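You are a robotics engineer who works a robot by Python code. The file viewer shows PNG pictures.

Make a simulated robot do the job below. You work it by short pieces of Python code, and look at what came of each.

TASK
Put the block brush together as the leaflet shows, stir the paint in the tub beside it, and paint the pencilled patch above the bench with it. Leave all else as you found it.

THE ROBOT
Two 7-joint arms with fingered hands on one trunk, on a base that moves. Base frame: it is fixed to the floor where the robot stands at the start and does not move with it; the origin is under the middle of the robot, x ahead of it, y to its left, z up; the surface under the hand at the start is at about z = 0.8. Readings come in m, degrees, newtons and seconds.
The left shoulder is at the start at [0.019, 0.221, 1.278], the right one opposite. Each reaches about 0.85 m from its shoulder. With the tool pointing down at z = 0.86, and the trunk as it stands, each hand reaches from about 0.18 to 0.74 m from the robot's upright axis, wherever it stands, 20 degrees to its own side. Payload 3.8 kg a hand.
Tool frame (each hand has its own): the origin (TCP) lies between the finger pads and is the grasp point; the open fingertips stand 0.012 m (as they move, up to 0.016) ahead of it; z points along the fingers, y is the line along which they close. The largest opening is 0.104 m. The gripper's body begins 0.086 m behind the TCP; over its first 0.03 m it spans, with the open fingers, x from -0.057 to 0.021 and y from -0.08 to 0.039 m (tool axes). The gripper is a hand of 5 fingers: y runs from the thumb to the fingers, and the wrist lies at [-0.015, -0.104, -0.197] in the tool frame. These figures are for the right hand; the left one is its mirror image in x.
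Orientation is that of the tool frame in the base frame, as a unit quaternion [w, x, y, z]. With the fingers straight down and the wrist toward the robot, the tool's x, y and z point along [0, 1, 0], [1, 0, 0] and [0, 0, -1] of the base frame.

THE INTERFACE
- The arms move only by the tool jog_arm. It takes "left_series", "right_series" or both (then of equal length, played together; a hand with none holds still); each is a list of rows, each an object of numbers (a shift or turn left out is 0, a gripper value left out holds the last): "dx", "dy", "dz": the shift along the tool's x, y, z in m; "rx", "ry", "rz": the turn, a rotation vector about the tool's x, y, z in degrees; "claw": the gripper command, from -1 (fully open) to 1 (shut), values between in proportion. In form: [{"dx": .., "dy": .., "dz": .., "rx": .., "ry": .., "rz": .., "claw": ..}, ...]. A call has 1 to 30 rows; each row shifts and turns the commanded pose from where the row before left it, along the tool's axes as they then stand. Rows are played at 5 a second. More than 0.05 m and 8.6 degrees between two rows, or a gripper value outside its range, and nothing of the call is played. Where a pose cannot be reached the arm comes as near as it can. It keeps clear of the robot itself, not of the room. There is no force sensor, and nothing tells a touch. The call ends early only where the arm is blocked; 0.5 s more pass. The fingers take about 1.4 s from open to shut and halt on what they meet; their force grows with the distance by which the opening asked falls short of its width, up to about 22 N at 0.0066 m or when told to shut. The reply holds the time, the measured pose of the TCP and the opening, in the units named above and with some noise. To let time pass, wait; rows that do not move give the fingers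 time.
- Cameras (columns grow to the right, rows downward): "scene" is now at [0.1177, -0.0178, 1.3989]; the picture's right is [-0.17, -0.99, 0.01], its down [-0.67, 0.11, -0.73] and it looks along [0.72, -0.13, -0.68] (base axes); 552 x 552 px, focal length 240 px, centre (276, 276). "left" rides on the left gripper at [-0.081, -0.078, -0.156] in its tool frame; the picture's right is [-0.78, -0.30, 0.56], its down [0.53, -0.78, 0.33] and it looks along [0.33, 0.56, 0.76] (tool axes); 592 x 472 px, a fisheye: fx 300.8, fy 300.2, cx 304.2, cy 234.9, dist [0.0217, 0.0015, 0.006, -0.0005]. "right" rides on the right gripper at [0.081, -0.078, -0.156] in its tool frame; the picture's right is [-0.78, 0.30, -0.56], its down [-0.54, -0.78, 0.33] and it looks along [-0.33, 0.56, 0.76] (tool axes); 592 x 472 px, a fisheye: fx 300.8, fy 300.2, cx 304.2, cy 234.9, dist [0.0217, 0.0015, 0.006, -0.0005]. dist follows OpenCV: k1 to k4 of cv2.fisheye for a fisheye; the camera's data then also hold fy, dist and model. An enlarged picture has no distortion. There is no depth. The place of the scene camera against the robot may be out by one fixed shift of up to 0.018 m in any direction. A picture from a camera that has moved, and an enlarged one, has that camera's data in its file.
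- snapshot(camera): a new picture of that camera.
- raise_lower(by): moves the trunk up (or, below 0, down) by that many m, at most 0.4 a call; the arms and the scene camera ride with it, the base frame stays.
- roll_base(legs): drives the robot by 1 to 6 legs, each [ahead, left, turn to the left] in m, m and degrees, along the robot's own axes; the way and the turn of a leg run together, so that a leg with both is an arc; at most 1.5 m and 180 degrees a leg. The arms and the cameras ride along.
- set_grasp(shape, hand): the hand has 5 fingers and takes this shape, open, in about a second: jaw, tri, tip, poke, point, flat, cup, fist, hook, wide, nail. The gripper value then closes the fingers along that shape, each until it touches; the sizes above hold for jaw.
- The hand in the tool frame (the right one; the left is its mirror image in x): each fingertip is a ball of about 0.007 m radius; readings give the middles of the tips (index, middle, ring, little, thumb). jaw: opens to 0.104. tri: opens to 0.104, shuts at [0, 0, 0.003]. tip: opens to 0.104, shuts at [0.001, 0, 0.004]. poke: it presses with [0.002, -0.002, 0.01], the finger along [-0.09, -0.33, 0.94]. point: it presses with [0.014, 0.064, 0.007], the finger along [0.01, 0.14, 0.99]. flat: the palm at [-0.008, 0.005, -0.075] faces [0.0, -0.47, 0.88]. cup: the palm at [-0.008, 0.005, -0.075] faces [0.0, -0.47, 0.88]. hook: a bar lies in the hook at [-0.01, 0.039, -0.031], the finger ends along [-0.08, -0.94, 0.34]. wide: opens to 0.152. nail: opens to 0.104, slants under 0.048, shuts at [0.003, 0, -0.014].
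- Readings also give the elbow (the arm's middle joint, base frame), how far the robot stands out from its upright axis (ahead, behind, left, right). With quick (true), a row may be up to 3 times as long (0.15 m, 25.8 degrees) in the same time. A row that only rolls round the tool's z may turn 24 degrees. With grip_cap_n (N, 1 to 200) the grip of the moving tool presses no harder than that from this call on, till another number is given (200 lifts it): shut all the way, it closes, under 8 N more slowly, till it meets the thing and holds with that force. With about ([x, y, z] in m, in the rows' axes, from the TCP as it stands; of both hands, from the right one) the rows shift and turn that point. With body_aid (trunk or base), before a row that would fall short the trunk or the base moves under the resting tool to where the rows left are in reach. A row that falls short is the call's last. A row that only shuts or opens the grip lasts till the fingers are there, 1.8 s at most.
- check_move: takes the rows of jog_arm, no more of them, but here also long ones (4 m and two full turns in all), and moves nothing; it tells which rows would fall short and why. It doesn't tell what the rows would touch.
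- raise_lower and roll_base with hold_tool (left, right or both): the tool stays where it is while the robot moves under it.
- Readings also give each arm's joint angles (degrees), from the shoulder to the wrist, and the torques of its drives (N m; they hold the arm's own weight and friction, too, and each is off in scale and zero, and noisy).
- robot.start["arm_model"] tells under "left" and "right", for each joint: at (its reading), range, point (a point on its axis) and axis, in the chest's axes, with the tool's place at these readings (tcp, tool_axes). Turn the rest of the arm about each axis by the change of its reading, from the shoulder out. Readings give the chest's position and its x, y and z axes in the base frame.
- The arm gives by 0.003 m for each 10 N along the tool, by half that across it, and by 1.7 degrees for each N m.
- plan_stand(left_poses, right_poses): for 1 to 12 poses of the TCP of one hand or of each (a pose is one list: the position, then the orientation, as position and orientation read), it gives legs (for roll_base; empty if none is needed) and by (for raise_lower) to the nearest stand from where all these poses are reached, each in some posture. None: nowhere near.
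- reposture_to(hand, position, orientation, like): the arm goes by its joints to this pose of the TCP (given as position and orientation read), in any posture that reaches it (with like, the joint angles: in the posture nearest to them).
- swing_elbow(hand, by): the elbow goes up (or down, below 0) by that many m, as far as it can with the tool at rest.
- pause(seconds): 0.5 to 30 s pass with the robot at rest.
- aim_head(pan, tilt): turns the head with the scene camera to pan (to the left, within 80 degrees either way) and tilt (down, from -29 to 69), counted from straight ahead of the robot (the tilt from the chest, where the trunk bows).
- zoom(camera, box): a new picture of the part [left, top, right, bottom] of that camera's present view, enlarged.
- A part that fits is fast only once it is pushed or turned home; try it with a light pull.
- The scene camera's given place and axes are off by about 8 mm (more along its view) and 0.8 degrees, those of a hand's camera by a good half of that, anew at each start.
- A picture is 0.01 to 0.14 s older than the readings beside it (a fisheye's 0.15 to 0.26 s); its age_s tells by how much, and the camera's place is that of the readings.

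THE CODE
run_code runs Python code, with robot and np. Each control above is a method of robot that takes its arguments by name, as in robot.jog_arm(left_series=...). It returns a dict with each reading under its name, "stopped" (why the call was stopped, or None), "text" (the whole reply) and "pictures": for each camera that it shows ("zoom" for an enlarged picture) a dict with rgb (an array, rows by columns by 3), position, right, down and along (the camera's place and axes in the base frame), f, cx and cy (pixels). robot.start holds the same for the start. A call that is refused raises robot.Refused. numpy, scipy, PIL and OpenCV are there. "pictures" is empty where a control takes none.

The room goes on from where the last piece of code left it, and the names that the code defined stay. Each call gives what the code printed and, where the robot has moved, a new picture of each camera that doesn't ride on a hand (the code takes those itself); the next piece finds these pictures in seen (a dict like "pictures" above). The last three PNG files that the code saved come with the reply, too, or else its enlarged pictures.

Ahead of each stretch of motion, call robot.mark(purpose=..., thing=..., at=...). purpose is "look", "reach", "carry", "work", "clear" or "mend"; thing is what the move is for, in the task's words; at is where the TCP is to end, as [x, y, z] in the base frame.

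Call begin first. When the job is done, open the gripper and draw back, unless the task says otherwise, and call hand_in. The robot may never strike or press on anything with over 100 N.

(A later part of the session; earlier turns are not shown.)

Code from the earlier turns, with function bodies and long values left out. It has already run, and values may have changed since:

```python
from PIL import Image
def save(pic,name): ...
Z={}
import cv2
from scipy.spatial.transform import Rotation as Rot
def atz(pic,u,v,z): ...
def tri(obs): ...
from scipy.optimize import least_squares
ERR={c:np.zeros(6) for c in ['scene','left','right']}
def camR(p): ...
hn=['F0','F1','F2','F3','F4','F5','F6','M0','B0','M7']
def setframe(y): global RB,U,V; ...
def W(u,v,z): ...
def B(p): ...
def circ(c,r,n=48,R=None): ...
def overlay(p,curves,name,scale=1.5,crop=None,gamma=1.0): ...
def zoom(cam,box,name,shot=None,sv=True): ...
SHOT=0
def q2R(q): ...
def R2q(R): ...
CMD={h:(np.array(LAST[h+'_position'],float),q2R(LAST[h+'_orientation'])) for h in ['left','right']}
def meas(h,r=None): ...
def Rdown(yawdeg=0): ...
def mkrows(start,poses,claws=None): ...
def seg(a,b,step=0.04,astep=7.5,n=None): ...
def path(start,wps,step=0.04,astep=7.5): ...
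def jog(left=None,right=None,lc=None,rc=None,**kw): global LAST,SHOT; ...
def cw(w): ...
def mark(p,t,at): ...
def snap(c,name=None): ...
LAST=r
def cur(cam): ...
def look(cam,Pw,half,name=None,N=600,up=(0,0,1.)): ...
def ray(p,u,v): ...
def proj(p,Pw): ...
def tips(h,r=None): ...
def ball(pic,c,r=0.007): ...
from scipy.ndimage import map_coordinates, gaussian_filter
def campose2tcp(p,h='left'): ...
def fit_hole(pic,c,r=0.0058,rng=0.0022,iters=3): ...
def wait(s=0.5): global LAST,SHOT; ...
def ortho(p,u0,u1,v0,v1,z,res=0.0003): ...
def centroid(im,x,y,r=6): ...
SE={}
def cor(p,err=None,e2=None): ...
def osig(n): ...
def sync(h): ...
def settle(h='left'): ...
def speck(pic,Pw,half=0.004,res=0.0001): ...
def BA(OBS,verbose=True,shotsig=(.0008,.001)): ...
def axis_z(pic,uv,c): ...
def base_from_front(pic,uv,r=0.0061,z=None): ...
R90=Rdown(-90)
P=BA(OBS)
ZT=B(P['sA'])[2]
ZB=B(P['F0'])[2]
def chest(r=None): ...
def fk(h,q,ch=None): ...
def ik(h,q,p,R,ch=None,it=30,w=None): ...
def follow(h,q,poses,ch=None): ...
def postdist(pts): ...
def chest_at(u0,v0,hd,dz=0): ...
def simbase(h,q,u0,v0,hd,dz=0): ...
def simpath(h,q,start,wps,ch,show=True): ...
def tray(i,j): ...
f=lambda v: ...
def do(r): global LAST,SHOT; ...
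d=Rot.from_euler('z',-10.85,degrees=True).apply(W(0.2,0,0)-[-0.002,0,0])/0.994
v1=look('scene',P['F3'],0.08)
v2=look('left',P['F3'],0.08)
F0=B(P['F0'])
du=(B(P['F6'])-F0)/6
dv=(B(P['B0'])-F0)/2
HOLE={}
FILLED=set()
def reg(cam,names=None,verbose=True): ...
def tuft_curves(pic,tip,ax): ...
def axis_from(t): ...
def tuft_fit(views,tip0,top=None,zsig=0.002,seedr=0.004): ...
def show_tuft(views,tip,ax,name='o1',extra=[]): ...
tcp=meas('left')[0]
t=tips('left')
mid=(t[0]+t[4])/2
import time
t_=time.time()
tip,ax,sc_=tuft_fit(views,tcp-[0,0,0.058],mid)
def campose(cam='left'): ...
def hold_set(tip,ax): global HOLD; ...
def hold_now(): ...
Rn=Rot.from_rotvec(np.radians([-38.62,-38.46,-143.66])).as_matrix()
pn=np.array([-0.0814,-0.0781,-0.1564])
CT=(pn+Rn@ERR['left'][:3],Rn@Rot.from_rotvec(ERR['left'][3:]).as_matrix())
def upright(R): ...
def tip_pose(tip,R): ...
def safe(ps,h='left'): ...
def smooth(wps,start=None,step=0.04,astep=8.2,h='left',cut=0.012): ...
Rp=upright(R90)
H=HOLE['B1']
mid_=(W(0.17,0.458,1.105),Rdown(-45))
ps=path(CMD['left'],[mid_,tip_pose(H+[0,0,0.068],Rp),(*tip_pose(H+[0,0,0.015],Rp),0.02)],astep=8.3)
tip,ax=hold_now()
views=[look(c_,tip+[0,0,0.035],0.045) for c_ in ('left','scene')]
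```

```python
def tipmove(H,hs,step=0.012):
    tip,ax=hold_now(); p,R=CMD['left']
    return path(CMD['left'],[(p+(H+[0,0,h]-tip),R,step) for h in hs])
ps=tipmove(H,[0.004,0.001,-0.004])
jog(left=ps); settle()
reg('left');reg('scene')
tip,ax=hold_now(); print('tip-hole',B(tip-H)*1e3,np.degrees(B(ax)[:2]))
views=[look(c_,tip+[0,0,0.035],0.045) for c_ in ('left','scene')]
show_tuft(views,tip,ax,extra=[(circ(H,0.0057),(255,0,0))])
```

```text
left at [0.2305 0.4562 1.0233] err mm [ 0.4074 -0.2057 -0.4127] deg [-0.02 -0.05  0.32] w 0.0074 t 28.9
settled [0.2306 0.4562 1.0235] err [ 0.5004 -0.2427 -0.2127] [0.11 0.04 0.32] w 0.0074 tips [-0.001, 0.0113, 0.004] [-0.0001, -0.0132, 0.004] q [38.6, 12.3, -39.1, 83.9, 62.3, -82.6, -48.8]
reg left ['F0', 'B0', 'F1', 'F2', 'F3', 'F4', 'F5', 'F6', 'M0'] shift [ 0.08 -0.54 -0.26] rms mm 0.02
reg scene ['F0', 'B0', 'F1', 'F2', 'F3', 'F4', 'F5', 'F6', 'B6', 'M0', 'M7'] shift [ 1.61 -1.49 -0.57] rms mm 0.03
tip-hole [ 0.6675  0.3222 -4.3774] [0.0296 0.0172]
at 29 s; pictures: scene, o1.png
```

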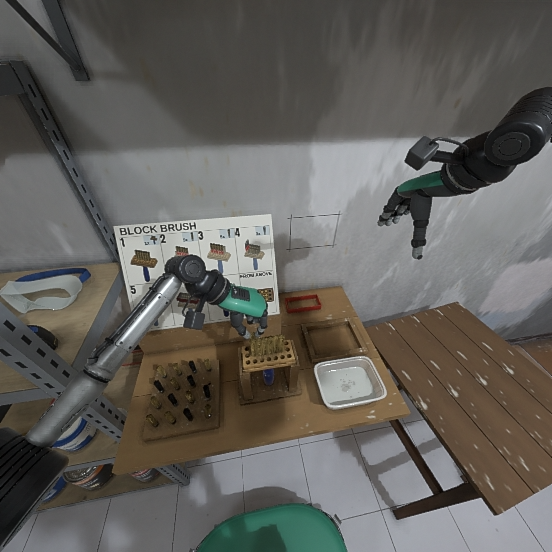

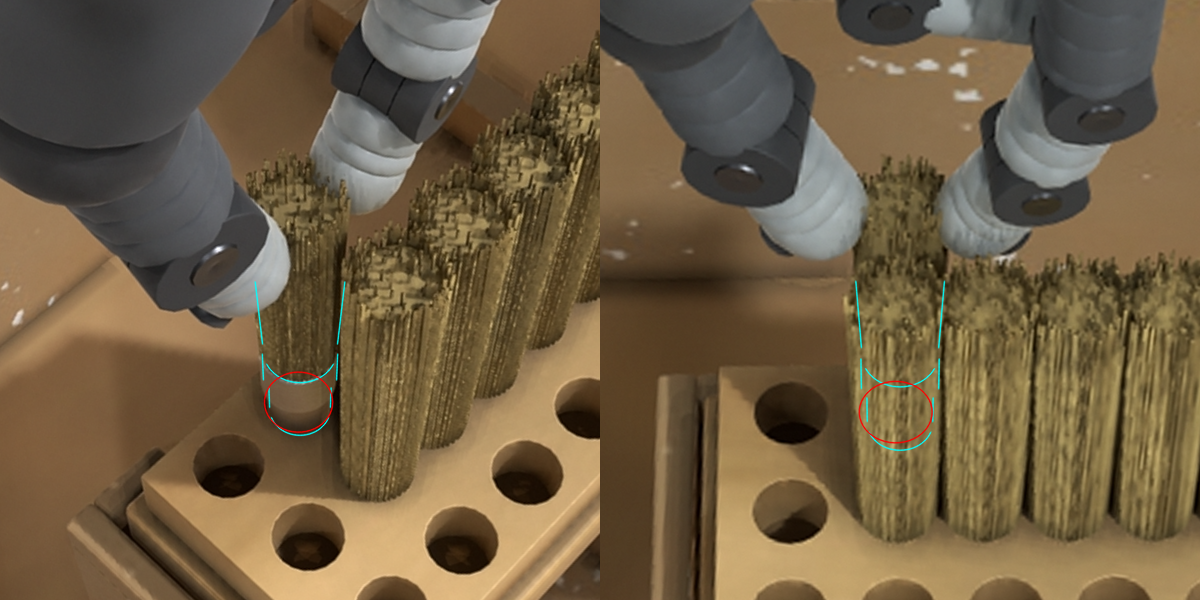

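```python
jog(left=[CMD['left']],lc=[cw(0.020)]); settle()
reg('left');reg('scene')
views=[look(c_,H+[0,0,0.03],0.045) for c_ in ('left','scene')]
up=np.array([0,0,1.])
show_tuft(views,H-[0,0,0.010],up,extra=[(circ(H+[0,0,0.05],0.007),(255,0,0)),(circ(H+[0,0,0.056]-RB@dv,0.007),(0,255,0))])
```

```text
left at [0.2305 0.4562 1.0235] err mm [ 0.4074 -0.2057 -0.2127] deg [0.11 0.04 0.32] w 0.0184 t 30.9
settled [0.2305 0.4562 1.0235] err [ 0.4074 -0.2057 -0.2127] [0.11 0.04 0.32] w 0.0185 tips [-0.0001, 0.0181, 0.0035] [-0.0006, -0.0182, 0.0022] q [38.6, 12.3, -39.1, 83.9, 62.3, -82.6, -48.8]
reg left ['F0', 'B0', 'F1', 'F2', 'F3', 'F4', 'F5', 'F6', 'M0'] shift [-0.02 -0.59 -0.21] rms mm 0.02
reg scene ['F0', 'B0', 'F1', 'F2', 'F3', 'F4', 'F5', 'F6', 'B6', 'M0', 'M7'] shift [ 1.62 -1.51 -0.53] rms mm 0.03
at 31 s; pictures: scene, o1.png
```

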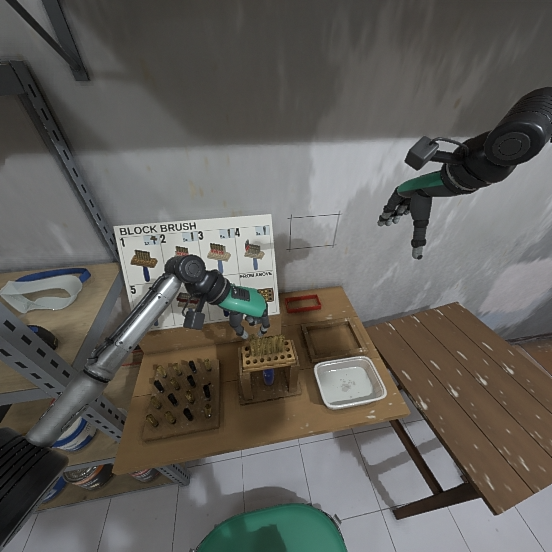

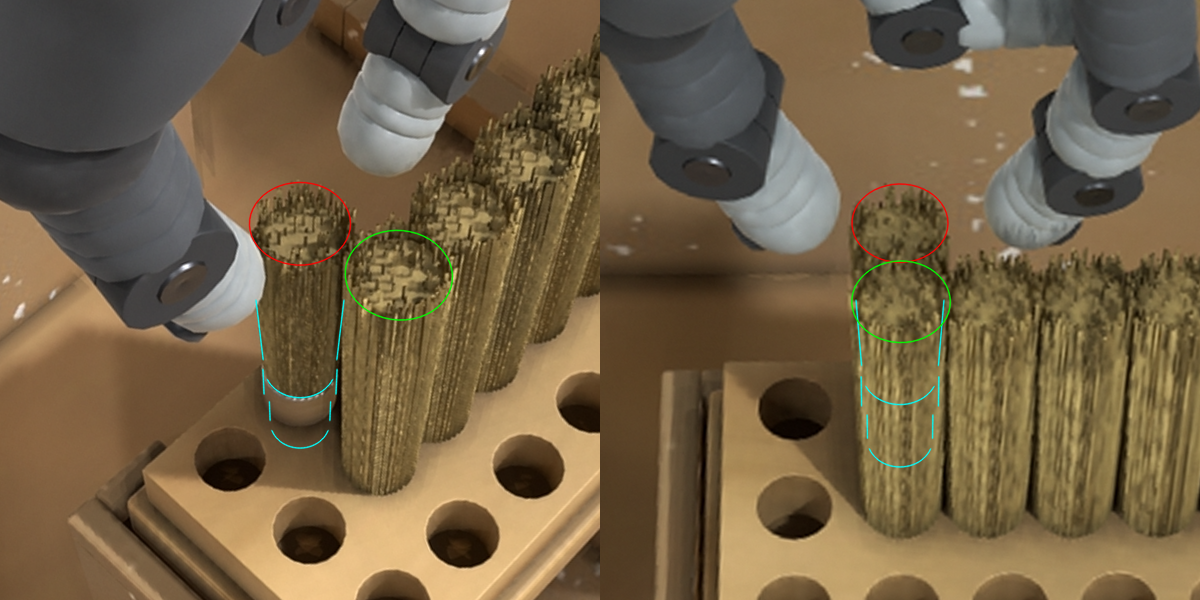

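```python
def tcp_vis():
    o,Rc=campose(); R=Rc@CT[1].T; return o-R@CT[0]
mark('work','light tuft',H+[0,0,0.056])
p,R=CMD['left']; e=p-tcp_vis(); print(B(e)*1e3)
top=H+e+[0,0,0.0495+0.011]
ps=[(top+[0,0,0.006],R),(top+[0,0,0.006],R),(top+[0,0,0.001],R),(top-[0,0,0.002],R),(top-[0,0,0.005],R)]
tq0=np.array(LAST['left_joint torques'])
jog(left=ps,lc=[None,1.0,None,None,None],grip_cap_n=8); settle()
def force(tq0,h='left'):
    tp,tR,pts,axs=fk(h,LAST[h+'_joint angles']); J=np.cross(axs,tp-pts)
    return B(np.linalg.lstsq(J,np.array(LAST[h+'_joint torques'])-tq0,rcond=None)[0])
print('F',force(tq0))
reg('left');reg('scene'); print('tcp_vis over hole',B(tcp_vis()-H)*1e3)
views=[look(c_,H+[0,0,0.04],0.045) for c_ in ('left','scene')]
show_tuft(views,H-[0,0,0.010],up,extra=[(circ(H+[0,0,0.05],0.007),(255,0,0))])
```

```text
[0.9471 0.9666 1.2791]
left at [0.2285 0.4547 1.0282] err mm [ 0.3305 -0.4941  2.9304] deg [0.11 0.04 0.21] w 0.0 t 33.4
settled [0.2285 0.455  1.0281] err [ 0.3115 -0.2713  2.8304] [0.11 0.04 0.21] w 0.0 tips [-0.0023, 0.0031, 0.0044] [0.0006, -0.0078, 0.0027] q [38.5, 12.6, -38.9, 84.9, 62.5, -83.0, -48.4]
F [-0.7119  0.0302 -5.9459]
reg left ['F0', 'B0', 'F1', 'F2', 'F3', 'F4', 'F5', 'F6', 'M0'] shift [ 0.37 -0.09 -0.48] rms mm 0.03
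reg scene ['F0', 'B0', 'F1', 'F2', 'F3', 'F4', 'F5', 'F6', 'B6', 'M0', 'M7'] shift [ 1.69 -1.54 -0.48] rms mm 0.03
tcp_vis over hole [ 0.9326 -0.7104 58.4186]
at 34 s; pictures: scene, o1.png
```

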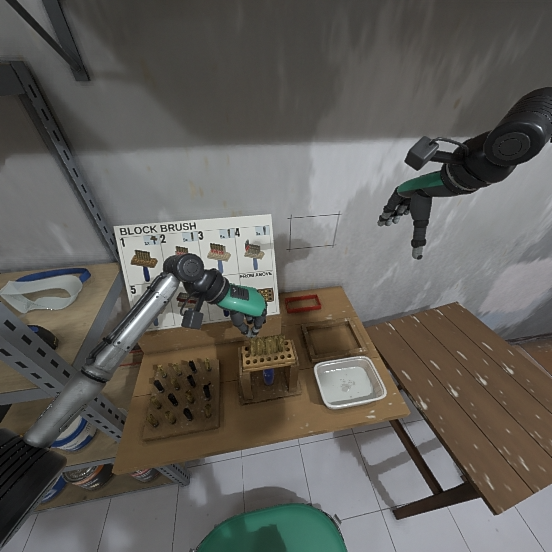

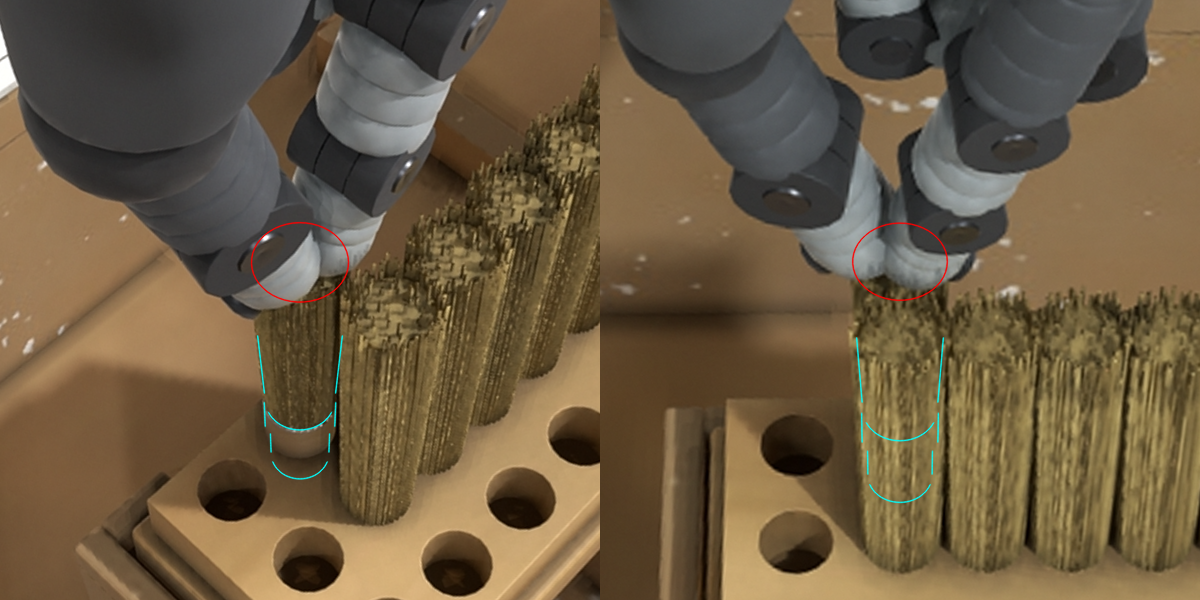

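```python
pt,e_=tri([(cor(views[0]),268,247),(cor(views[1]),189,200)]); Rv=campose()[1]@CT[1].T
print('thumb pin in tool',Rv.T@(pt-tcp_vis())*1e3,e_)
pt,e_=tri([(cor(views[0]),402,175),(cor(views[1]),360,235)]); print('index pin',Rv.T@(pt-tcp_vis())*1e3,e_)
p,R=CMD['left']
jog(left=[(p-[0,0,0.0025],R)]); print('F',force(tq0))
g=H+e+W(0,0,0.0505)
ps=[(top+[0,0,0.004],R),(top+[0,0,0.004],R),(g+[0,0,0.005],R),(g,R),(g,R)]
jog(left=ps,lc=[None,cw(0.020),None,None,1.0],grip_cap_n=5); settle()
tq1=np.array(LAST['left_joint torques'])
jog(left=[(g+[0,0,0.0015],R),(g+[0,0,0.003],R)]); settle(); print('F',force(tq1))
reg('left');reg('scene'); print('tcp_vis over hole',B(tcp_vis()-H)*1e3)
views=[look(c_,H+[0,0,0.03],0.045) for c_ in ('left','scene')]
show_tuft(views,H-[0,0,0.010],up,extra=[(circ(H+[0,0,0.05],0.007),(255,0,0))])
```

```text
thumb pin in tool [ -9.2711 -16.1388 -20.5476] [5.220944680094278e-05, 5.2209446801061624e-05]
index pin [ -9.9015   7.8624 -12.7042] [9.462112372824827e-05, 9.462112372806665e-05]
left at [0.2287 0.455  1.028 ] err mm [ 0.4414 -0.2153  5.2304] deg [ 0.18 -0.21  0.21] w 0.0 t 34.5
F [ 0.6754 -0.6744 -9.2862]
left at [0.2278 0.4555 1.0204] err mm [-0.4508  0.2472  0.1304] deg [-0.    0.06  0.21] w 0.0039 t 37.6
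settled [0.2276 0.4554 1.0204] err [-0.5807  0.1912  0.1304] [-0.    0.06  0.21] w 0.0043 tips [-0.0009, 0.0109, 0.0054] [-0.0007, -0.0125, 0.0036] q [38.2, 12.6, -39.1, 84.2, 62.3, -82.4, -49.0]
left at [0.2271 0.4566 1.0215] err mm [-1.0844  1.3601 -1.7696] deg [-0.    0.06  0.21] w 0.0049 t 39.1
settled [0.2284 0.4546 1.0228] err [ 0.1637 -0.643  -0.4696] [-0.    0.06  0.21] w 0.0049 tips [-0.0009, 0.0109, 0.0054] [0.0009, -0.0129, 0.0028] q [38.2, 12.7, -39.1, 84.6, 62.4, -82.6, -48.6]
F [-0.148  -0.0525  0.7349]
reg left ['F0', 'B0', 'F1', 'F2', 'F3', 'F4', 'F5', 'F6', 'M0'] shift [ 0.18 -0.55 -1.44] rms mm 0.10
scene no holes
tcp_vis over hole [ 0.9425 -0.8033 53.1964]
at 40 s; pictures: scene, o1.png
```

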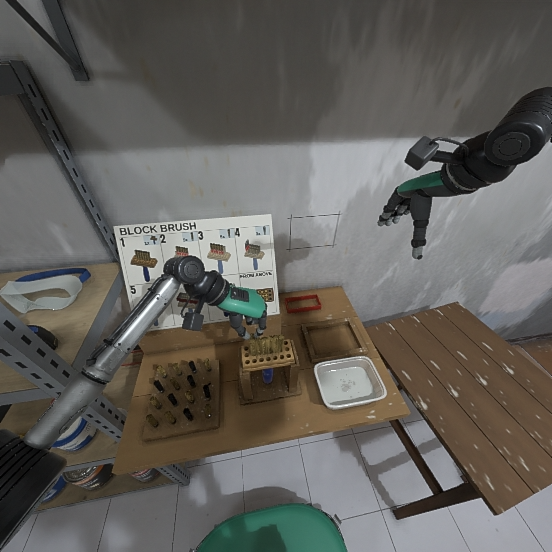

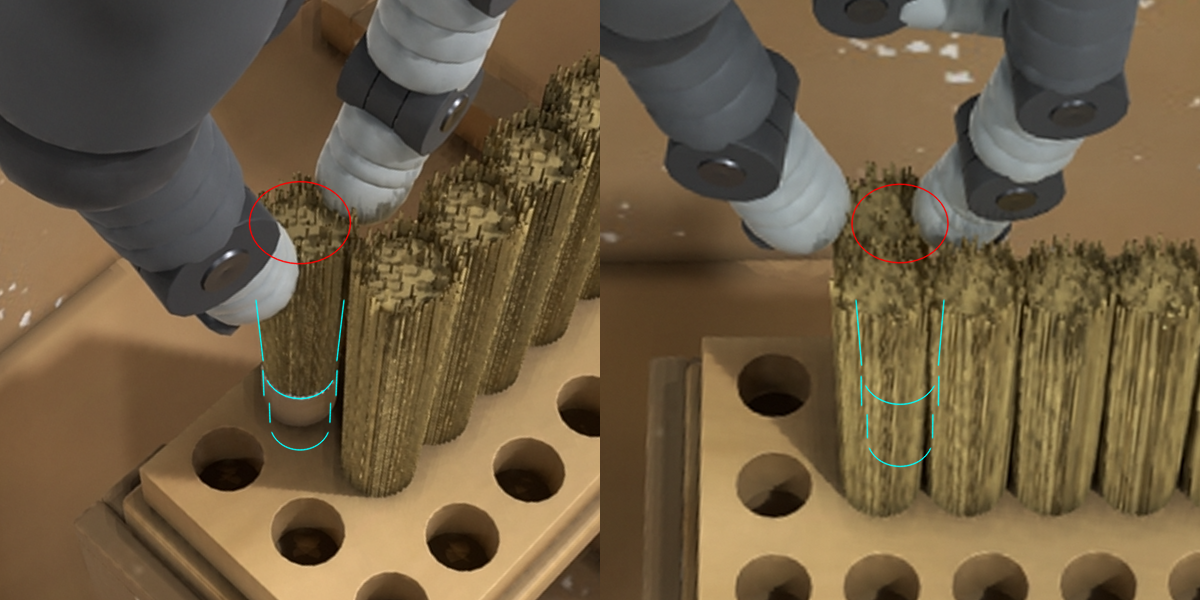

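```python
def flow(start,pts,R1,rot=(0.1,0.85),rad=0.035,vmax=0.045,astep=8.2,v0=0.02,v1=0.012,acc=0.5):
    """rounded polyline from start through pts; the turn is spread over the part rot of the way"""
    Pp=[start[0]]+[np.array(p,float) for p in pts]; D=[Pp[0]]
    for i in range(1,len(Pp)-1):
        a,b,c=Pp[i-1],Pp[i],Pp[i+1]; la,lc=np.linalg.norm(a-b),np.linalg.norm(c-b)
        r_=rad[i-1] if hasattr(rad,'__len__') else rad
        p0=b+(a-b)/la*min(r_,la*0.5); p2=b+(c-b)/lc*min(r_,lc*0.5)
        D+=[(1-s)**2*p0+2*s*(1-s)*b+s*s*p2 for s in np.linspace(0,1,12)]
    D.append(Pp[-1]); D=np.array(D); L=np.r_[0,np.cumsum(np.linalg.norm(np.diff(D,axis=0),axis=1)+1e-9)]; T=L[-1]
    w=Rot.from_matrix(start[1].T@R1).as_rotvec(); A=np.degrees(np.linalg.norm(w))
    s=np.linspace(0,T,600); fr=np.clip((s/T-rot[0])/(rot[1]-rot[0]),0,1)
    vel=np.minimum(vmax,np.minimum(v0+acc*s,v1+acc*(T-s)))
    cost=np.r_[0,np.cumsum(np.maximum(np.diff(s)/vel[1:],np.diff(fr)*A/astep))]
    n=int(np.ceil(cost[-1])); sk=np.interp(np.arange(1,n+1)*cost[-1]/n,cost,s)
    return [(np.array([np.interp(x,L,D[:,k]) for k in range(3)]),start[1]@Rot.from_rotvec(w*np.interp(x,s,fr)).as_matrix()) for x in sk]
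GT=np.array([-0.0008,-0.0008])   # where the tuft's axis should lie in the tool frame
YAW={0:8,1:-8,2:-20,3:-20}
def grasp_pose(c,yaw,gz):
    R=Rdown(yaw); return W(*c,ZT+gz)-R@np.r_[GT,0],R
def goto_tuft(i,j,gz=0.0485,c=None,pre=[],prec=[],yaw=None,thing='light tuft'):
    c=tray(i,j) if c is None else c
    g,R=grasp_pose(c,YAW[j] if yaw is None else yaw,gz); st=pre[-1] if pre else CMD['left']; b=B(st[0])
    zc=max(b[2],ZB+0.083)
    pts=[W(b[0],b[1],zc+0.004),W(0.15,(b[1]+c[1])/2 if b[0]>0.2 else b[1],zc),g+[0,0,0.06],g]
    ps=flow(st,pts,R,rot=(0.04,0.88),rad=[0.012,0.04,0.04],v0=0.015)
    assert safe(pre+ps)
    mark('reach',thing,g)
    jog(left=pre+ps,lc=prec+[cw(0.023)]+[None]*(len(ps)-1)); settle()
    return look_tray(c)
def tray_curves(pic,tip,ax):
    C=tuft_curves(pic,tip,ax); return [C[0],C[3],C[4],C[6],C[7]]
def look_tray(c,name='o1'):
    global tuft_curves
    v=look('left',W(*c,ZT+0.03),0.036); keep=tuft_curves
    def tc(pic,tip,ax): C=keep(pic,tip,ax); return [C[0],C[3],C[4],C[6],C[7]]
    tuft_curves=tc
    try: tip,ax,sc_=tuft_fit([v],W(*c,ZT-0.010),W(*c,ZT+0.045),zsig=0.0001,seedr=0.002)
    finally: tuft_curves=keep
    o,Rc=campose(); Rv=Rc@CT[1].T; tv=tcp_vis()
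    base=tip+ax*0.02; rel=Rv.T@(base-tv)
    print('rim vs grid',B(base)[:2]*1e3-c*1e3,'tilt',np.degrees(B(ax)[:2]),'score %.0f'%sc_,'axis in tool',rel[:2]*1e3,'tcp z',(tv[2]-ZT)*1e3)
    t=tv+np.array(LAST['left_fingertips'])@Rv.T
    overlay(v,[x for x,k in tc(v,tip,ax)]+[(circ(base+[0,0,0.0395],0.007),(255,0,0)),(ball(v,t[0]),(0,255,0)),(ball(v,t[4]),(0,255,0))],name,scale=0.9)
    return base,Rv,tv
mark('clear','light tuft',H+[0,0,0.083])
p,R=CMD['left']
jog(left=[(g,R),(g,R)],lc=[None,cw(0.020)])
FILLED.add('B1')
LT=goto_tuft(0,3)
```

```text
left at [0.2285 0.4554 1.0197] err mm [ 0.2735  0.1743 -0.5696] deg [-0.    0.06  0.21] w 0.0203 t 41.4
post 0.143 ikerr 0.0000 [ 15.  17. -29.  86.  17. -54.   8.]
left at [0.0931 0.4985 0.8715] err mm [-1.51   -1.8386  0.4009] deg [-0.1  -0.05 -0.23] w 0.0229 t 44.2
settled [0.0931 0.4984 0.8719] err [-1.547  -1.9315  0.8009] [-0.1  -0.05 -0.23] w 0.0229 tips [0.0002, 0.0194, 0.0043] [0.0003, -0.0205, 0.0026] q [14.4, 17.4, -29.3, 86.6, 17.1, -54.4, 8.0]
rim vs grid [-1.5099  0.2684] tilt [ 0.6434 -0.471 ] score 57 axis in tool [0.4035 0.152 ] tcp z 48.95045646230911
at 45 s; pictures: scene, o1.png
```

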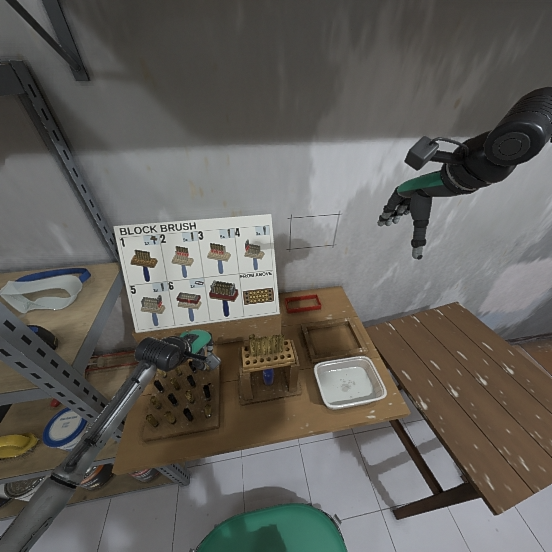

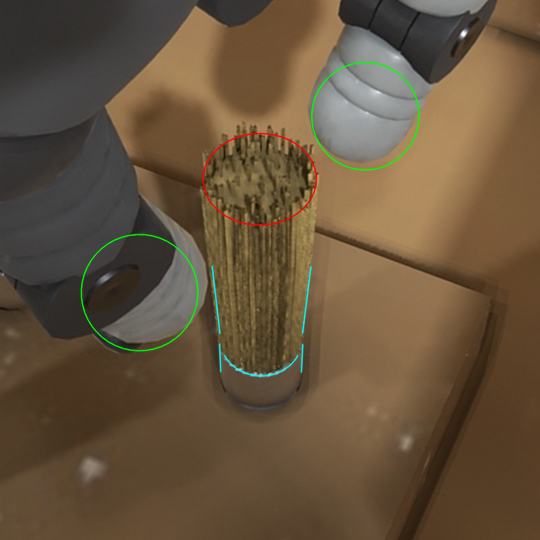

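```python
def pinch(LT,gz=0.0485,top=None):
    base,Rv,tv=LT; p,R=CMD['left']; tgt=base if top is None else top
    d=np.r_[(tgt-(tv+Rv@np.r_[GT,0]))[:2],ZT+gz-tv[2]]; print('corr',B(d)*1e3)
    assert np.linalg.norm(d)<0.006
    if np.linalg.norm(d)>0.0006: jog(left=[(p+d,R),(p+d,R)],lc=[None,1.0],grip_cap_n=5)
    else: jog(left=[(p,R)],lc=[1.0],grip_cap_n=5)
    ft=np.array(LAST['left_fingertips']); gap=ft[0,1]-ft[4,1]; print('gap',gap,ft[0],ft[4]); return gap
def block_check(update=True):
    global F0,du,dv
    s=cur('scene'); SE[s['shot']]=SCN.copy(); v=look('scene',RB@(F0+3*du+dv),0.068,N=760); A=[];Bm=[]
    for n in HOLE:
        if n in FILLED or n in ('B1','B2','B3','B4','B5'): continue
        c,rr,inl,uv=fit_hole(v,HOLE[n],r=0.00572,rng=0.003,iters=5)
        if inl>0.7 and abs(rr-0.0057)<0.0003: A.append(HOLE[n]);Bm.append(c)
    A=np.array(A);Bm=np.array(Bm); a=A-A.mean(0); b=Bm-Bm.mean(0)
    th=np.arctan2((a[:,0]*b[:,1]-a[:,1]*b[:,0]).sum(),(a[:,:2]*b[:,:2]).sum()); Rz=Rot.from_rotvec([0,0,th]).as_matrix()
    print('block shift',B(Bm.mean(0)-A.mean(0))*1e3,'yaw',np.degrees(th),'res',np.abs(a@Rz.T-b).max()*1e3,len(A))
    if update:
        for n in HOLE: HOLE[n]=Rz@(HOLE[n]-A.mean(0))+Bm.mean(0)
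        F0=B(HOLE['F0']); du=B(HOLE['F1']-HOLE['F0']); dv=B(HOLE['M0']-HOLE['F0'])
    return v
SCN=[SE[k] for k in SE if k.startswith('scene') and np.abs(SE[k]).max()>1e-3][-1].copy(); print(SCN)
gap=pinch(LT); settle()
v=block_check(); 
v1=look('left',W(*tray(0,3),ZT+0.03),0.036)
Image.fromarray(np.concatenate([v1['rgb'],cv2.resize(overlay(v,[circ(HOLE[n],0.0057) for n in HOLE if n[0]!='B'],None,scale=1),(600,600))],1)).save('o1.png')
```

```text
[ 0.0019  0.0012 -0.0006 -0.0009  0.0007 -0.    ]
corr [-0.8169  1.2435 -0.4505]
left at [0.0943 0.5005 0.8706] err mm [ 0.4357 -1.0559 -0.0486] deg [ 0.    0.   -0.23] w 0.0062 t 46.8
gap 0.022899999999999997 [-0.0007  0.0096  0.0047] [ 0.     -0.0133  0.003 ]
settled [0.0943 0.5005 0.8706] err [ 0.5286 -1.0928 -0.0486] [ 0.    0.   -0.23] w 0.0062 tips [-0.0007, 0.0096, 0.0047] [0.0, -0.0133, 0.003] q [14.8, 17.3, -29.3, 86.0, 17.3, -54.1, 7.8]
block shift [-0.6409 -0.0332  0.    ] yaw 0.559290666468422 res 0.07191372059974291 11
at 47 s; pictures: scene, o1.png
```

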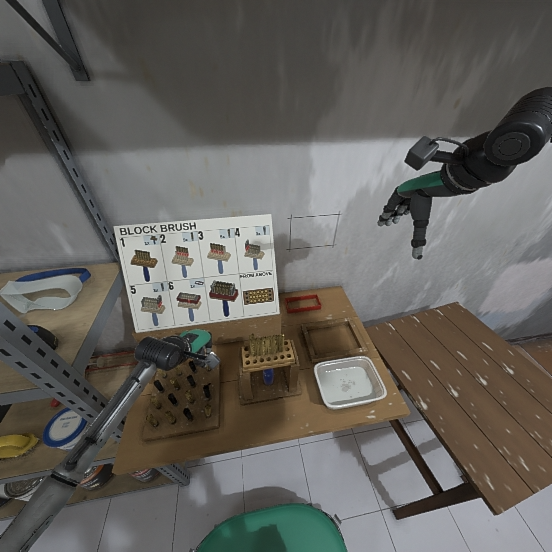

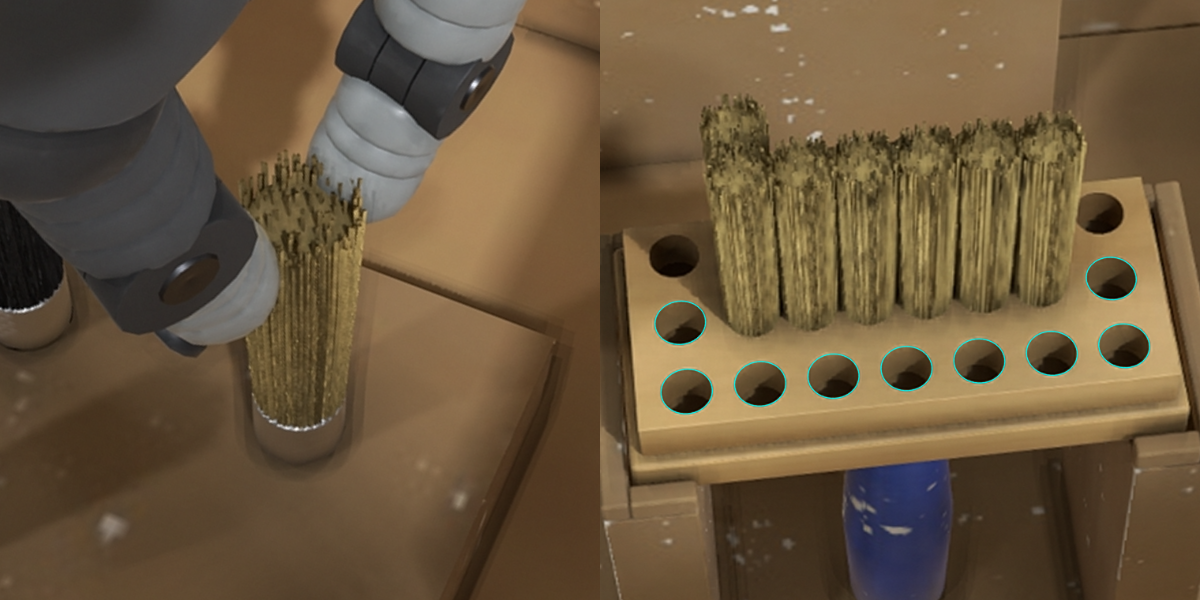

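```python
def carry(name,yaw,h=0.066,thing='light tuft'):
    H=HOLE[name]; R=Rdown(yaw); st=CMD['left']; b=B(st[0])
    end=H+[0,0,h]-R@np.array([-0.0008,-0.001,0.058]); e=B(end); zc=ZB+0.058+0.072
    mark('carry',thing,H+[0,0,0.054])
    pts=[st[0]+[0,0,0.09],W(min(b[0]+0.07,0.15),(b[1]+e[1])/2,zc),W(e[0],e[1],max(zc,e[2]+0.004)),end] if h<0.06 else [st[0]+[0,0,0.09],W(min(b[0]+0.07,0.15),(b[1]+e[1])/2,zc+0.003),end]
    ps=flow(st,pts,R,rot=(0.12,0.95 if h>=0.06 else 0.8),rad=[0.045,0.05,0.012],v0=0.008,v1=0.02)
    assert safe(ps)
    jog(left=ps); settle()
def measure_held(name,cams=('left','scene')):
    H=HOLE[name]
    for c_ in cams: reg(c_,[n for n in HOLE if n not in FILLED and n not in ('B1','B2','B3','B4','B5')])
    o,Rc=campose(); Rv=Rc@CT[1].T; tv=tcp_vis(); ft=np.array(LAST['left_fingertips']); mid=tv+Rv@((ft[0]+ft[4])/2)
    tip0=tv+Rv@np.array([-0.0008,-0.001,0.058])
    views=[look(c_,tip0+[0,0,0.024],0.034) for c_ in cams]
    tip,ax,sc_=tuft_fit(views,tip0,mid,zsig=0.0012 if len(cams)>1 else 0.0003); hold_set(tip,ax)
    print('score %.0f'%sc_,'tip-hole',B(tip-H)*1e3,'tilt',np.degrees(B(ax)[:2]))
    show_tuft(views,tip,ax)
carry('B3',-90); measure_held('B3')
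```

```text
post 0.133 ikerr 0.0001 [ 46.   9. -41.  86.  63. -88. -41.]
left at [0.2581 0.4536 1.0926] err mm [-2.0352 -1.5248  0.1095] deg [-0.07  0.25 -0.13] w 0.006 t 50.3
settled [0.2584 0.4538 1.0922] err [-1.7385 -1.3199 -0.2905] [-0.34  0.06 -0.01] w 0.0076 tips [-0.0007, 0.0096, 0.0047] [-0.0012, -0.0129, 0.0035] q [48.0, 11.3, -44.1, 86.1, 66.1, -85.1, -39.1]
reg left ['F0', 'B0', 'F1', 'F2', 'F3', 'F4', 'F5', 'F6', 'M0', 'M7'] shift [-0.99 -1.59 -1.52] rms mm 0.03
reg scene ['F0', 'B0', 'F1', 'F2', 'F3', 'F4', 'F5', 'F6', 'B6', 'M0', 'M7'] shift [ 1.71 -1.6  -0.53] rms mm 0.03
held: tip in tool [-1.2792 -1.9796 59.0056] tilt [-0.304   0.7977]
score 153 tip-hole [-2.4985 -3.3842 62.6995] tilt [ 0.8214 -0.1283]
at 51 s; pictures: scene, o1.png
```

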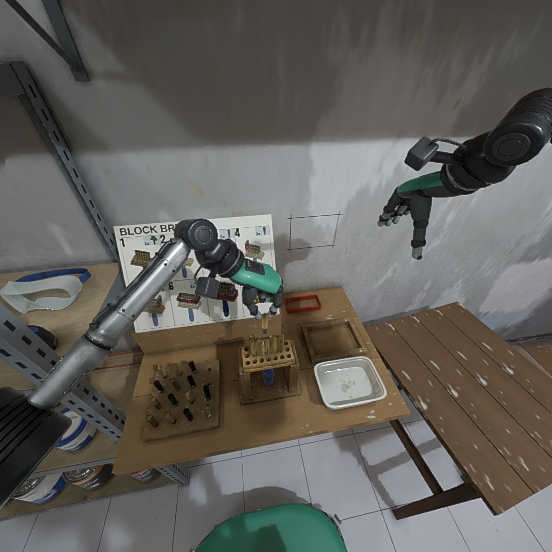

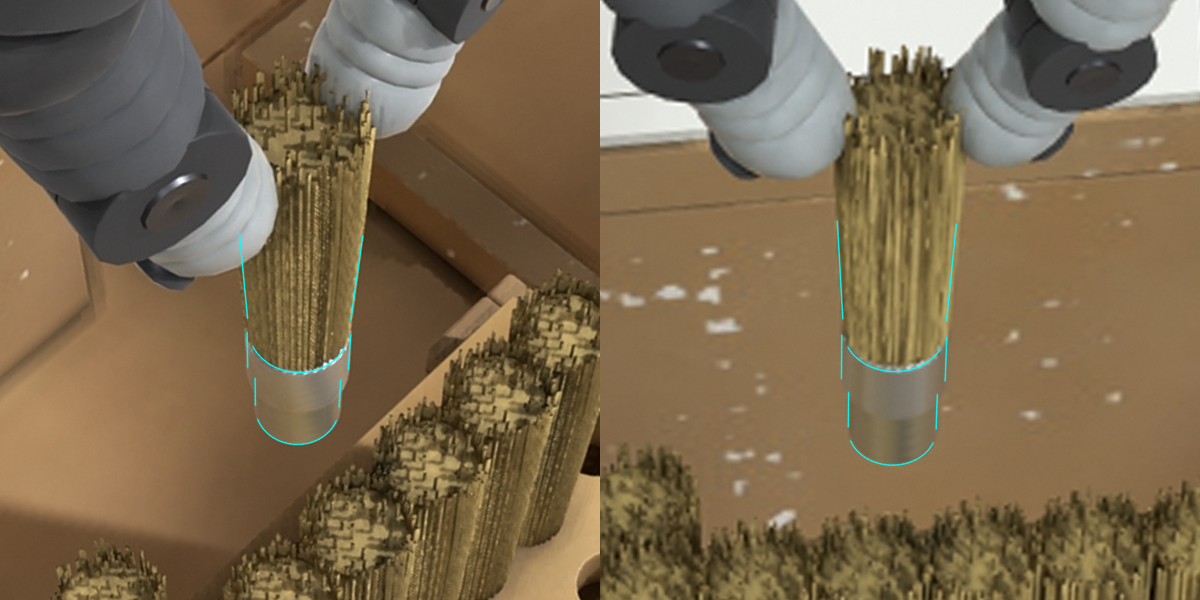

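```python
def regl():
    return reg('left',[n for n in HOLE if n not in FILLED and n not in ('B1','B2','B3','B4','B5')])
def descend(name,h=0.004):
    H=HOLE[name]; tip,ax=hold_now(); p,R=CMD['left']
    dR=Rot.from_rotvec(np.cross(ax,[0,0,1.])).as_matrix(); R2=dR@R
    tv=tcp_vis(); off=p-tv; arm=dR@(tip-tv)
    at=lambda z:(H+[0,0,z]-arm+off,R2)
    z0=tip[2]-H[2]; zs=[z for z in (min(z0-0.002,0.062),0.040,0.018) if z<z0 and z>h+0.004]+[h]
    jog(left=[at(z) for z in zs]); settle(); regl()
    tip,ax=hold_now(); print('tip-hole',B(tip-H)*1e3,np.degrees(B(ax)[:2])); return B(tip-H)
def enter(name,h=-0.004,show=True):
    H=HOLE[name]; jog(left=tipmove(H,[0.0022,h])); settle(); regl()
    tip,ax=hold_now(); print('tip-hole',B(tip-H)*1e3,np.degrees(B(ax)[:2]))
    if show: showpair(tip,ax,H)
    return B(tip-H)
def showpair(tip,ax,H,name='o1'):
    s=cur('scene'); SE.setdefault(s['shot'],SCN.copy())
    views=[look(c_,tip+[0,0,0.04],0.042) for c_ in ('left','scene')]
    show_tuft(views,tip,ax,name,extra=[(circ(H,0.0057),(255,0,0)),(circ(tip+ax*0.0595,0.007),(0,255,0))])
d=descend('B3')
assert np.hypot(d[0],d[1])<0.0025 and d[2]>0.0015
d=enter('B3')
```

```text
left at [0.2611 0.4584 1.0317] err mm [-0.7258 -0.3001 -2.1103] deg [-0.11  0.17  0.1 ] w 0.008 t 52.1
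settled [0.2611 0.4583 1.0319] err [-0.7628 -0.393  -1.9103] [-0.11  0.17  0.1 ] w 0.008 tips [-0.0007, 0.0096, 0.0047] [-0.0012, -0.0129, 0.0035] q [43.9, 10.9, -45.6, 81.0, 64.7, -79.0, -45.0]
reg left ['F0', 'B0', 'F1', 'F2', 'F3', 'F4', 'F5', 'F6', 'M0', 'M7'] shift [-0.36 -0.1  -0.87] rms mm 0.02
tip-hole [0.1272 1.2897 4.4969] [0.1757 0.0332]
left at [0.2618 0.4569 1.0279] err mm [ 0.1099 -0.476   2.5866] deg [-0.04 -0.08  0.1 ] w 0.0086 t 53.3
settled [0.2618 0.4571 1.0279] err [ 0.0909 -0.2532  2.5866] [-0.04 -0.08  0.1 ] w 0.0086 tips [-0.0009, 0.0113, 0.0053] [-0.0008, -0.0134, 0.0022] q [43.3, 11.0, -45.8, 80.9, 64.5, -78.4, -45.5]
reg left ['F0', 'B0', 'F1', 'F2', 'F3', 'F4', 'F5', 'F6', 'M0'] shift [-1.07 -0.58 -0.78] rms mm 0.02
tip-hole [ 0.94    0.1582 -0.6372] [-0.0276 -0.1047]
at 54 s; pictures: scene, o1.png
```

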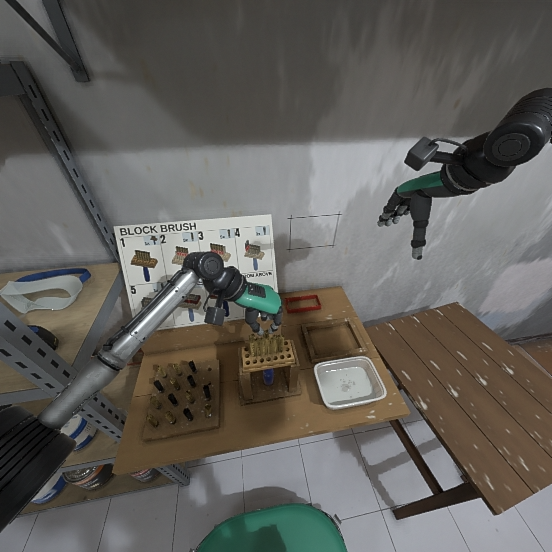

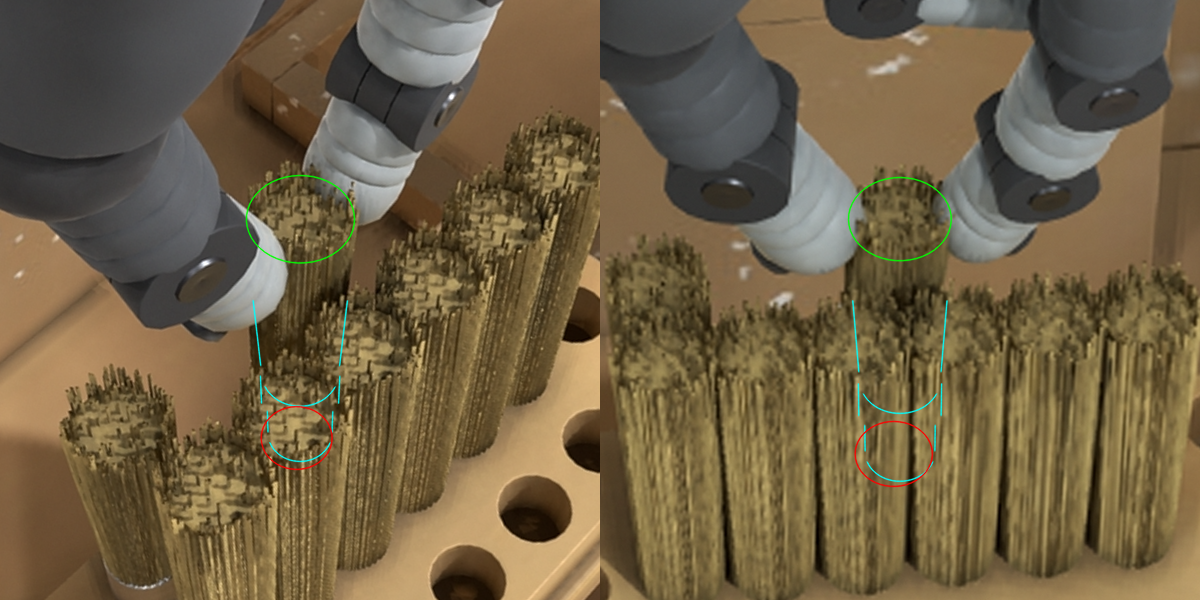

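```python
v=Z['l_block']; f0,du0,dv0=P['F0'],(P['F6']-P['F0'])/6,(P['B0']-P['F0'])/2
for k in range(7):
    c_,rr,inl,uv=fit_hole(v,f0+k*du0+2*dv0,r=0.00572); print(k,(B(c_-(f0+k*du0+2*dv0))*1e3).round(2),round(rr*1e3,2),round(inl,2),end='; ')
print()
mark('mend','light tuft',HOLE['B3']+[0,0,0.054])
p,R=CMD['left']
jog(left=[(p+[0,0,0.012],R),(p+[0,0,0.035],R),(p+[0,0,0.058],R)]); settle()
old=dict(HOLD); measure_held('B3')
```

```text
0 [0.04 0.   0.  ] 5.89 0.92; 1 [0.01 0.05 0.  ] 5.82 1.0; 2 [0.04 0.08 0.  ] 5.83 0.88; 3 [0.07 0.11 0.  ] 5.83 0.98; 4 [0.08 0.1  0.  ] 5.81 0.94; 5 [0.11 0.   0.  ] 5.91 0.98; 6 [ 0.07 -0.03  0.  ] 5.93 0.98; 
left at [0.2623 0.4572 1.0824] err mm [ 0.5734 -0.1223 -0.9134] deg [-0.23  0.19  0.1 ] w 0.0079 t 54.9
settled [0.2622 0.4572 1.0822] err [ 0.5365 -0.2152 -1.1134] [-0.23  0.19 -0.02] w 0.0079 tips [-0.0009, 0.0113, 0.0053] [-0.0005, -0.0131, 0.0029] q [47.4, 10.9, -44.0, 84.7, 66.1, -83.9, -40.5]
reg left ['F0', 'B0', 'F1', 'F2', 'F3', 'F4', 'F5', 'F6', 'M0'] shift [-1.34 -0.16 -1.75] rms mm 0.02
reg scene ['F0', 'B0', 'F1', 'F2', 'F3', 'F4', 'F5', 'F6', 'B6', 'M0', 'M7'] shift [ 1.7  -1.6  -0.43] rms mm 0.04
held: tip in tool [-1.7853 -5.1674 58.7914] tilt [-0.1363  3.9712]
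score 163 tip-hole [-3.2041 -0.5401 54.8449] tilt [3.3251 0.12  ]
at 55 s; pictures: scene, o1.png
```

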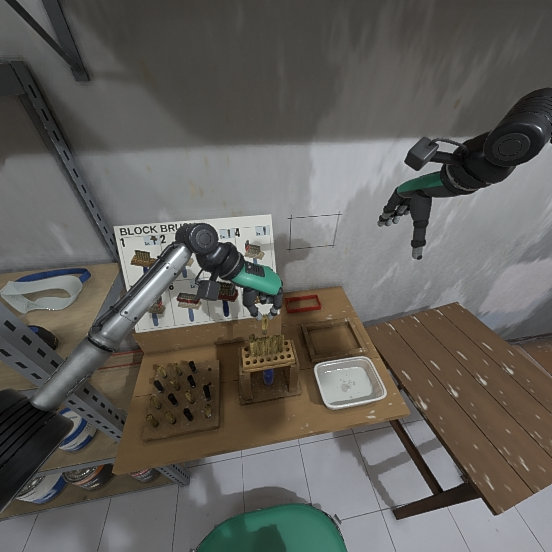

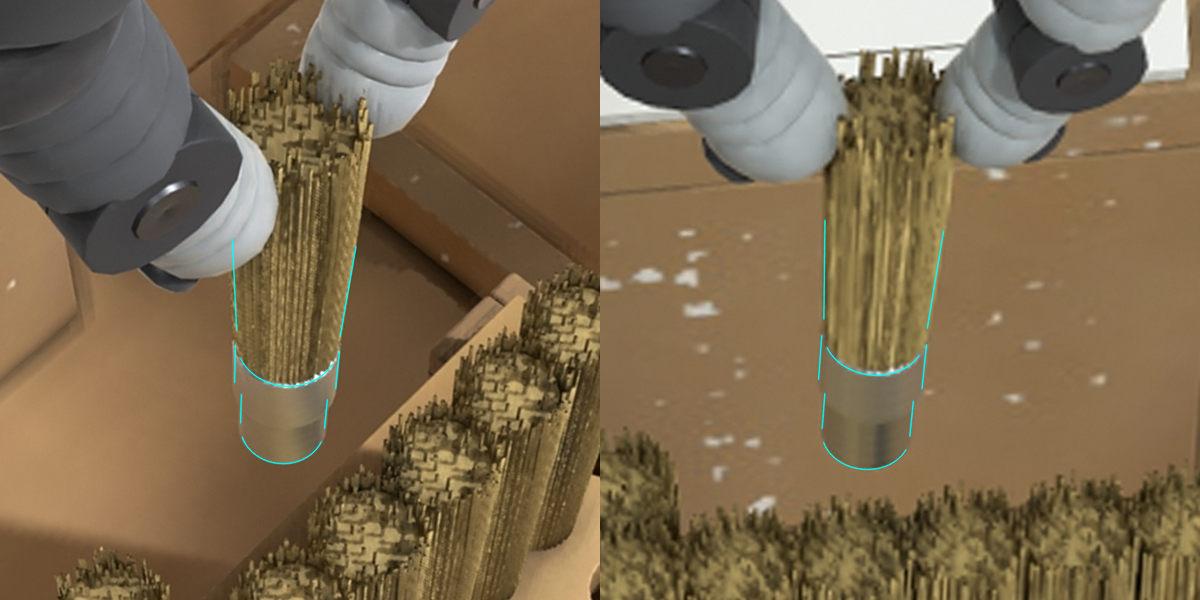

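```python
def heldstrip():
    """front surface of the held tuft, unrolled with the stored pose: rows = height on the tuft, cols = sideways"""
    tip,ax=hold_now(); v=look('left',tip+ax*0.04,0.028); o=campose()[0]
    d=tip+ax*0.04-o; d-=ax*(d@ax); d/=np.linalg.norm(d); sd=np.cross(d,ax)
    zs=np.arange(0.062,0.020,-0.0002); xs=np.arange(-0.0055,0.00551,0.00005); zz,xx=np.meshgrid(zs,xs,indexing='ij')
    r=0.0059+(zz-0.022)*0.035
    Pw=tip+zz.ravel()[:,None]*ax+xx.ravel()[:,None]*sd-np.sqrt(r**2-xx**2).ravel()[:,None]*d
    uv=proj(cor(v),Pw).astype(np.float32); g=np.log(v['rgb'].astype(np.float32).mean(2)+10)
    s=cv2.remap(g,uv[:,0].reshape(zz.shape),uv[:,1].reshape(zz.shape),cv2.INTER_LINEAR)
    return s-gaussian_filter(s,(0,14)),zs
def heldcheck():
    s,zs=heldstrip(); r0=HOLD['strip']; out=[]
    for z in (0.058,0.052,0.046,0.040,0.034,0.028):
        k=np.abs(zs-z)<0.003; a=r0[k][:,70:190]; cc=[]
        for sh in range(-30,31):
            b=s[k][:,70+sh:190+sh]; cc.append((a*b).sum()/np.sqrt((a*a).sum()*(b*b).sum()))
        j=int(np.argmax(cc)); out.append((round(z*1e3),round((j-30)*0.05,2),round(float(cc[j]),2)))
    print('slip (height mm, shift mm, match)',out); return out
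HOLD['strip']=heldstrip()[0]
def nudge(name,h):
    H=HOLE[name]; jog(left=tipmove(H,[h])); settle(); regl()
    tip,ax=hold_now(); print('tip-hole',B(tip-H)*1e3,np.degrees(B(ax)[:2])); heldcheck(); return B(tip-H)
d=descend('B3',0.006); heldcheck()
d=nudge('B3',0.0018)
```

```text
left at [0.2599 0.4557 1.0346] err mm [-1.547  -2.0848 -0.0349] deg [-0.05  0.19 -0.01] w 0.0079 t 56.9
settled [0.26   0.4558 1.0348] err [-1.5101 -1.9919  0.1651] [-0.05  0.19 -0.01] w 0.0079 tips [-0.0009, 0.0113, 0.0053] [-0.0005, -0.0131, 0.0029] q [41.8, 11.9, -43.8, 82.5, 66.3, -77.6, -46.7]
reg left ['F0', 'B0', 'F1', 'F2', 'F3', 'F4', 'F5', 'F6', 'M0', 'M7'] shift [-0.82 -0.15 -0.45] rms mm 0.04
tip-hole [ 0.0282 -0.7419  5.5483] [ 0.0524 -0.0566]
slip (height mm, shift mm, match) [(58, 0.0, 0.84), (52, 0.0, 0.78), (46, 0.0, 0.55), (40, -0.05, 0.3), (34, 0.7, 0.28), (28, -1.3, 0.26)]
left at [0.2616 0.4593 1.0315] err mm [0.1083 0.7232 0.6134] deg [-0.05  0.19 -0.01] w 0.0079 t 58.0
settled [0.2616 0.4592 1.0318] err [0.2013 0.6863 0.9134] [-0.05  0.19 -0.01] w 0.0062 tips [-0.0011, 0.0097, 0.0036] [0.0004, -0.0143, 0.0024] q [41.8, 11.7, -43.9, 81.8, 66.2, -77.2, -47.2]
reg left ['F0', 'B0', 'F1', 'F2', 'F3', 'F4', 'F5', 'F6', 'M0'] shift [-1.48 -0.01 -0.82] rms mm 0.02
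tip-hole [0.373  0.3437 2.4014] [0.0369 0.0161]
slip (height mm, shift mm, match) [(58, -1.1, 0.56), (52, -0.85, 0.51), (46, -0.6, 0.44), (40, -1.25, 0.27), (34, 1.45, 0.18), (28, -0.55, 0.13)]
at 58 s; pictures: scene, 227_zoom.png, 231_zoom.png, 232_zoom.png
```

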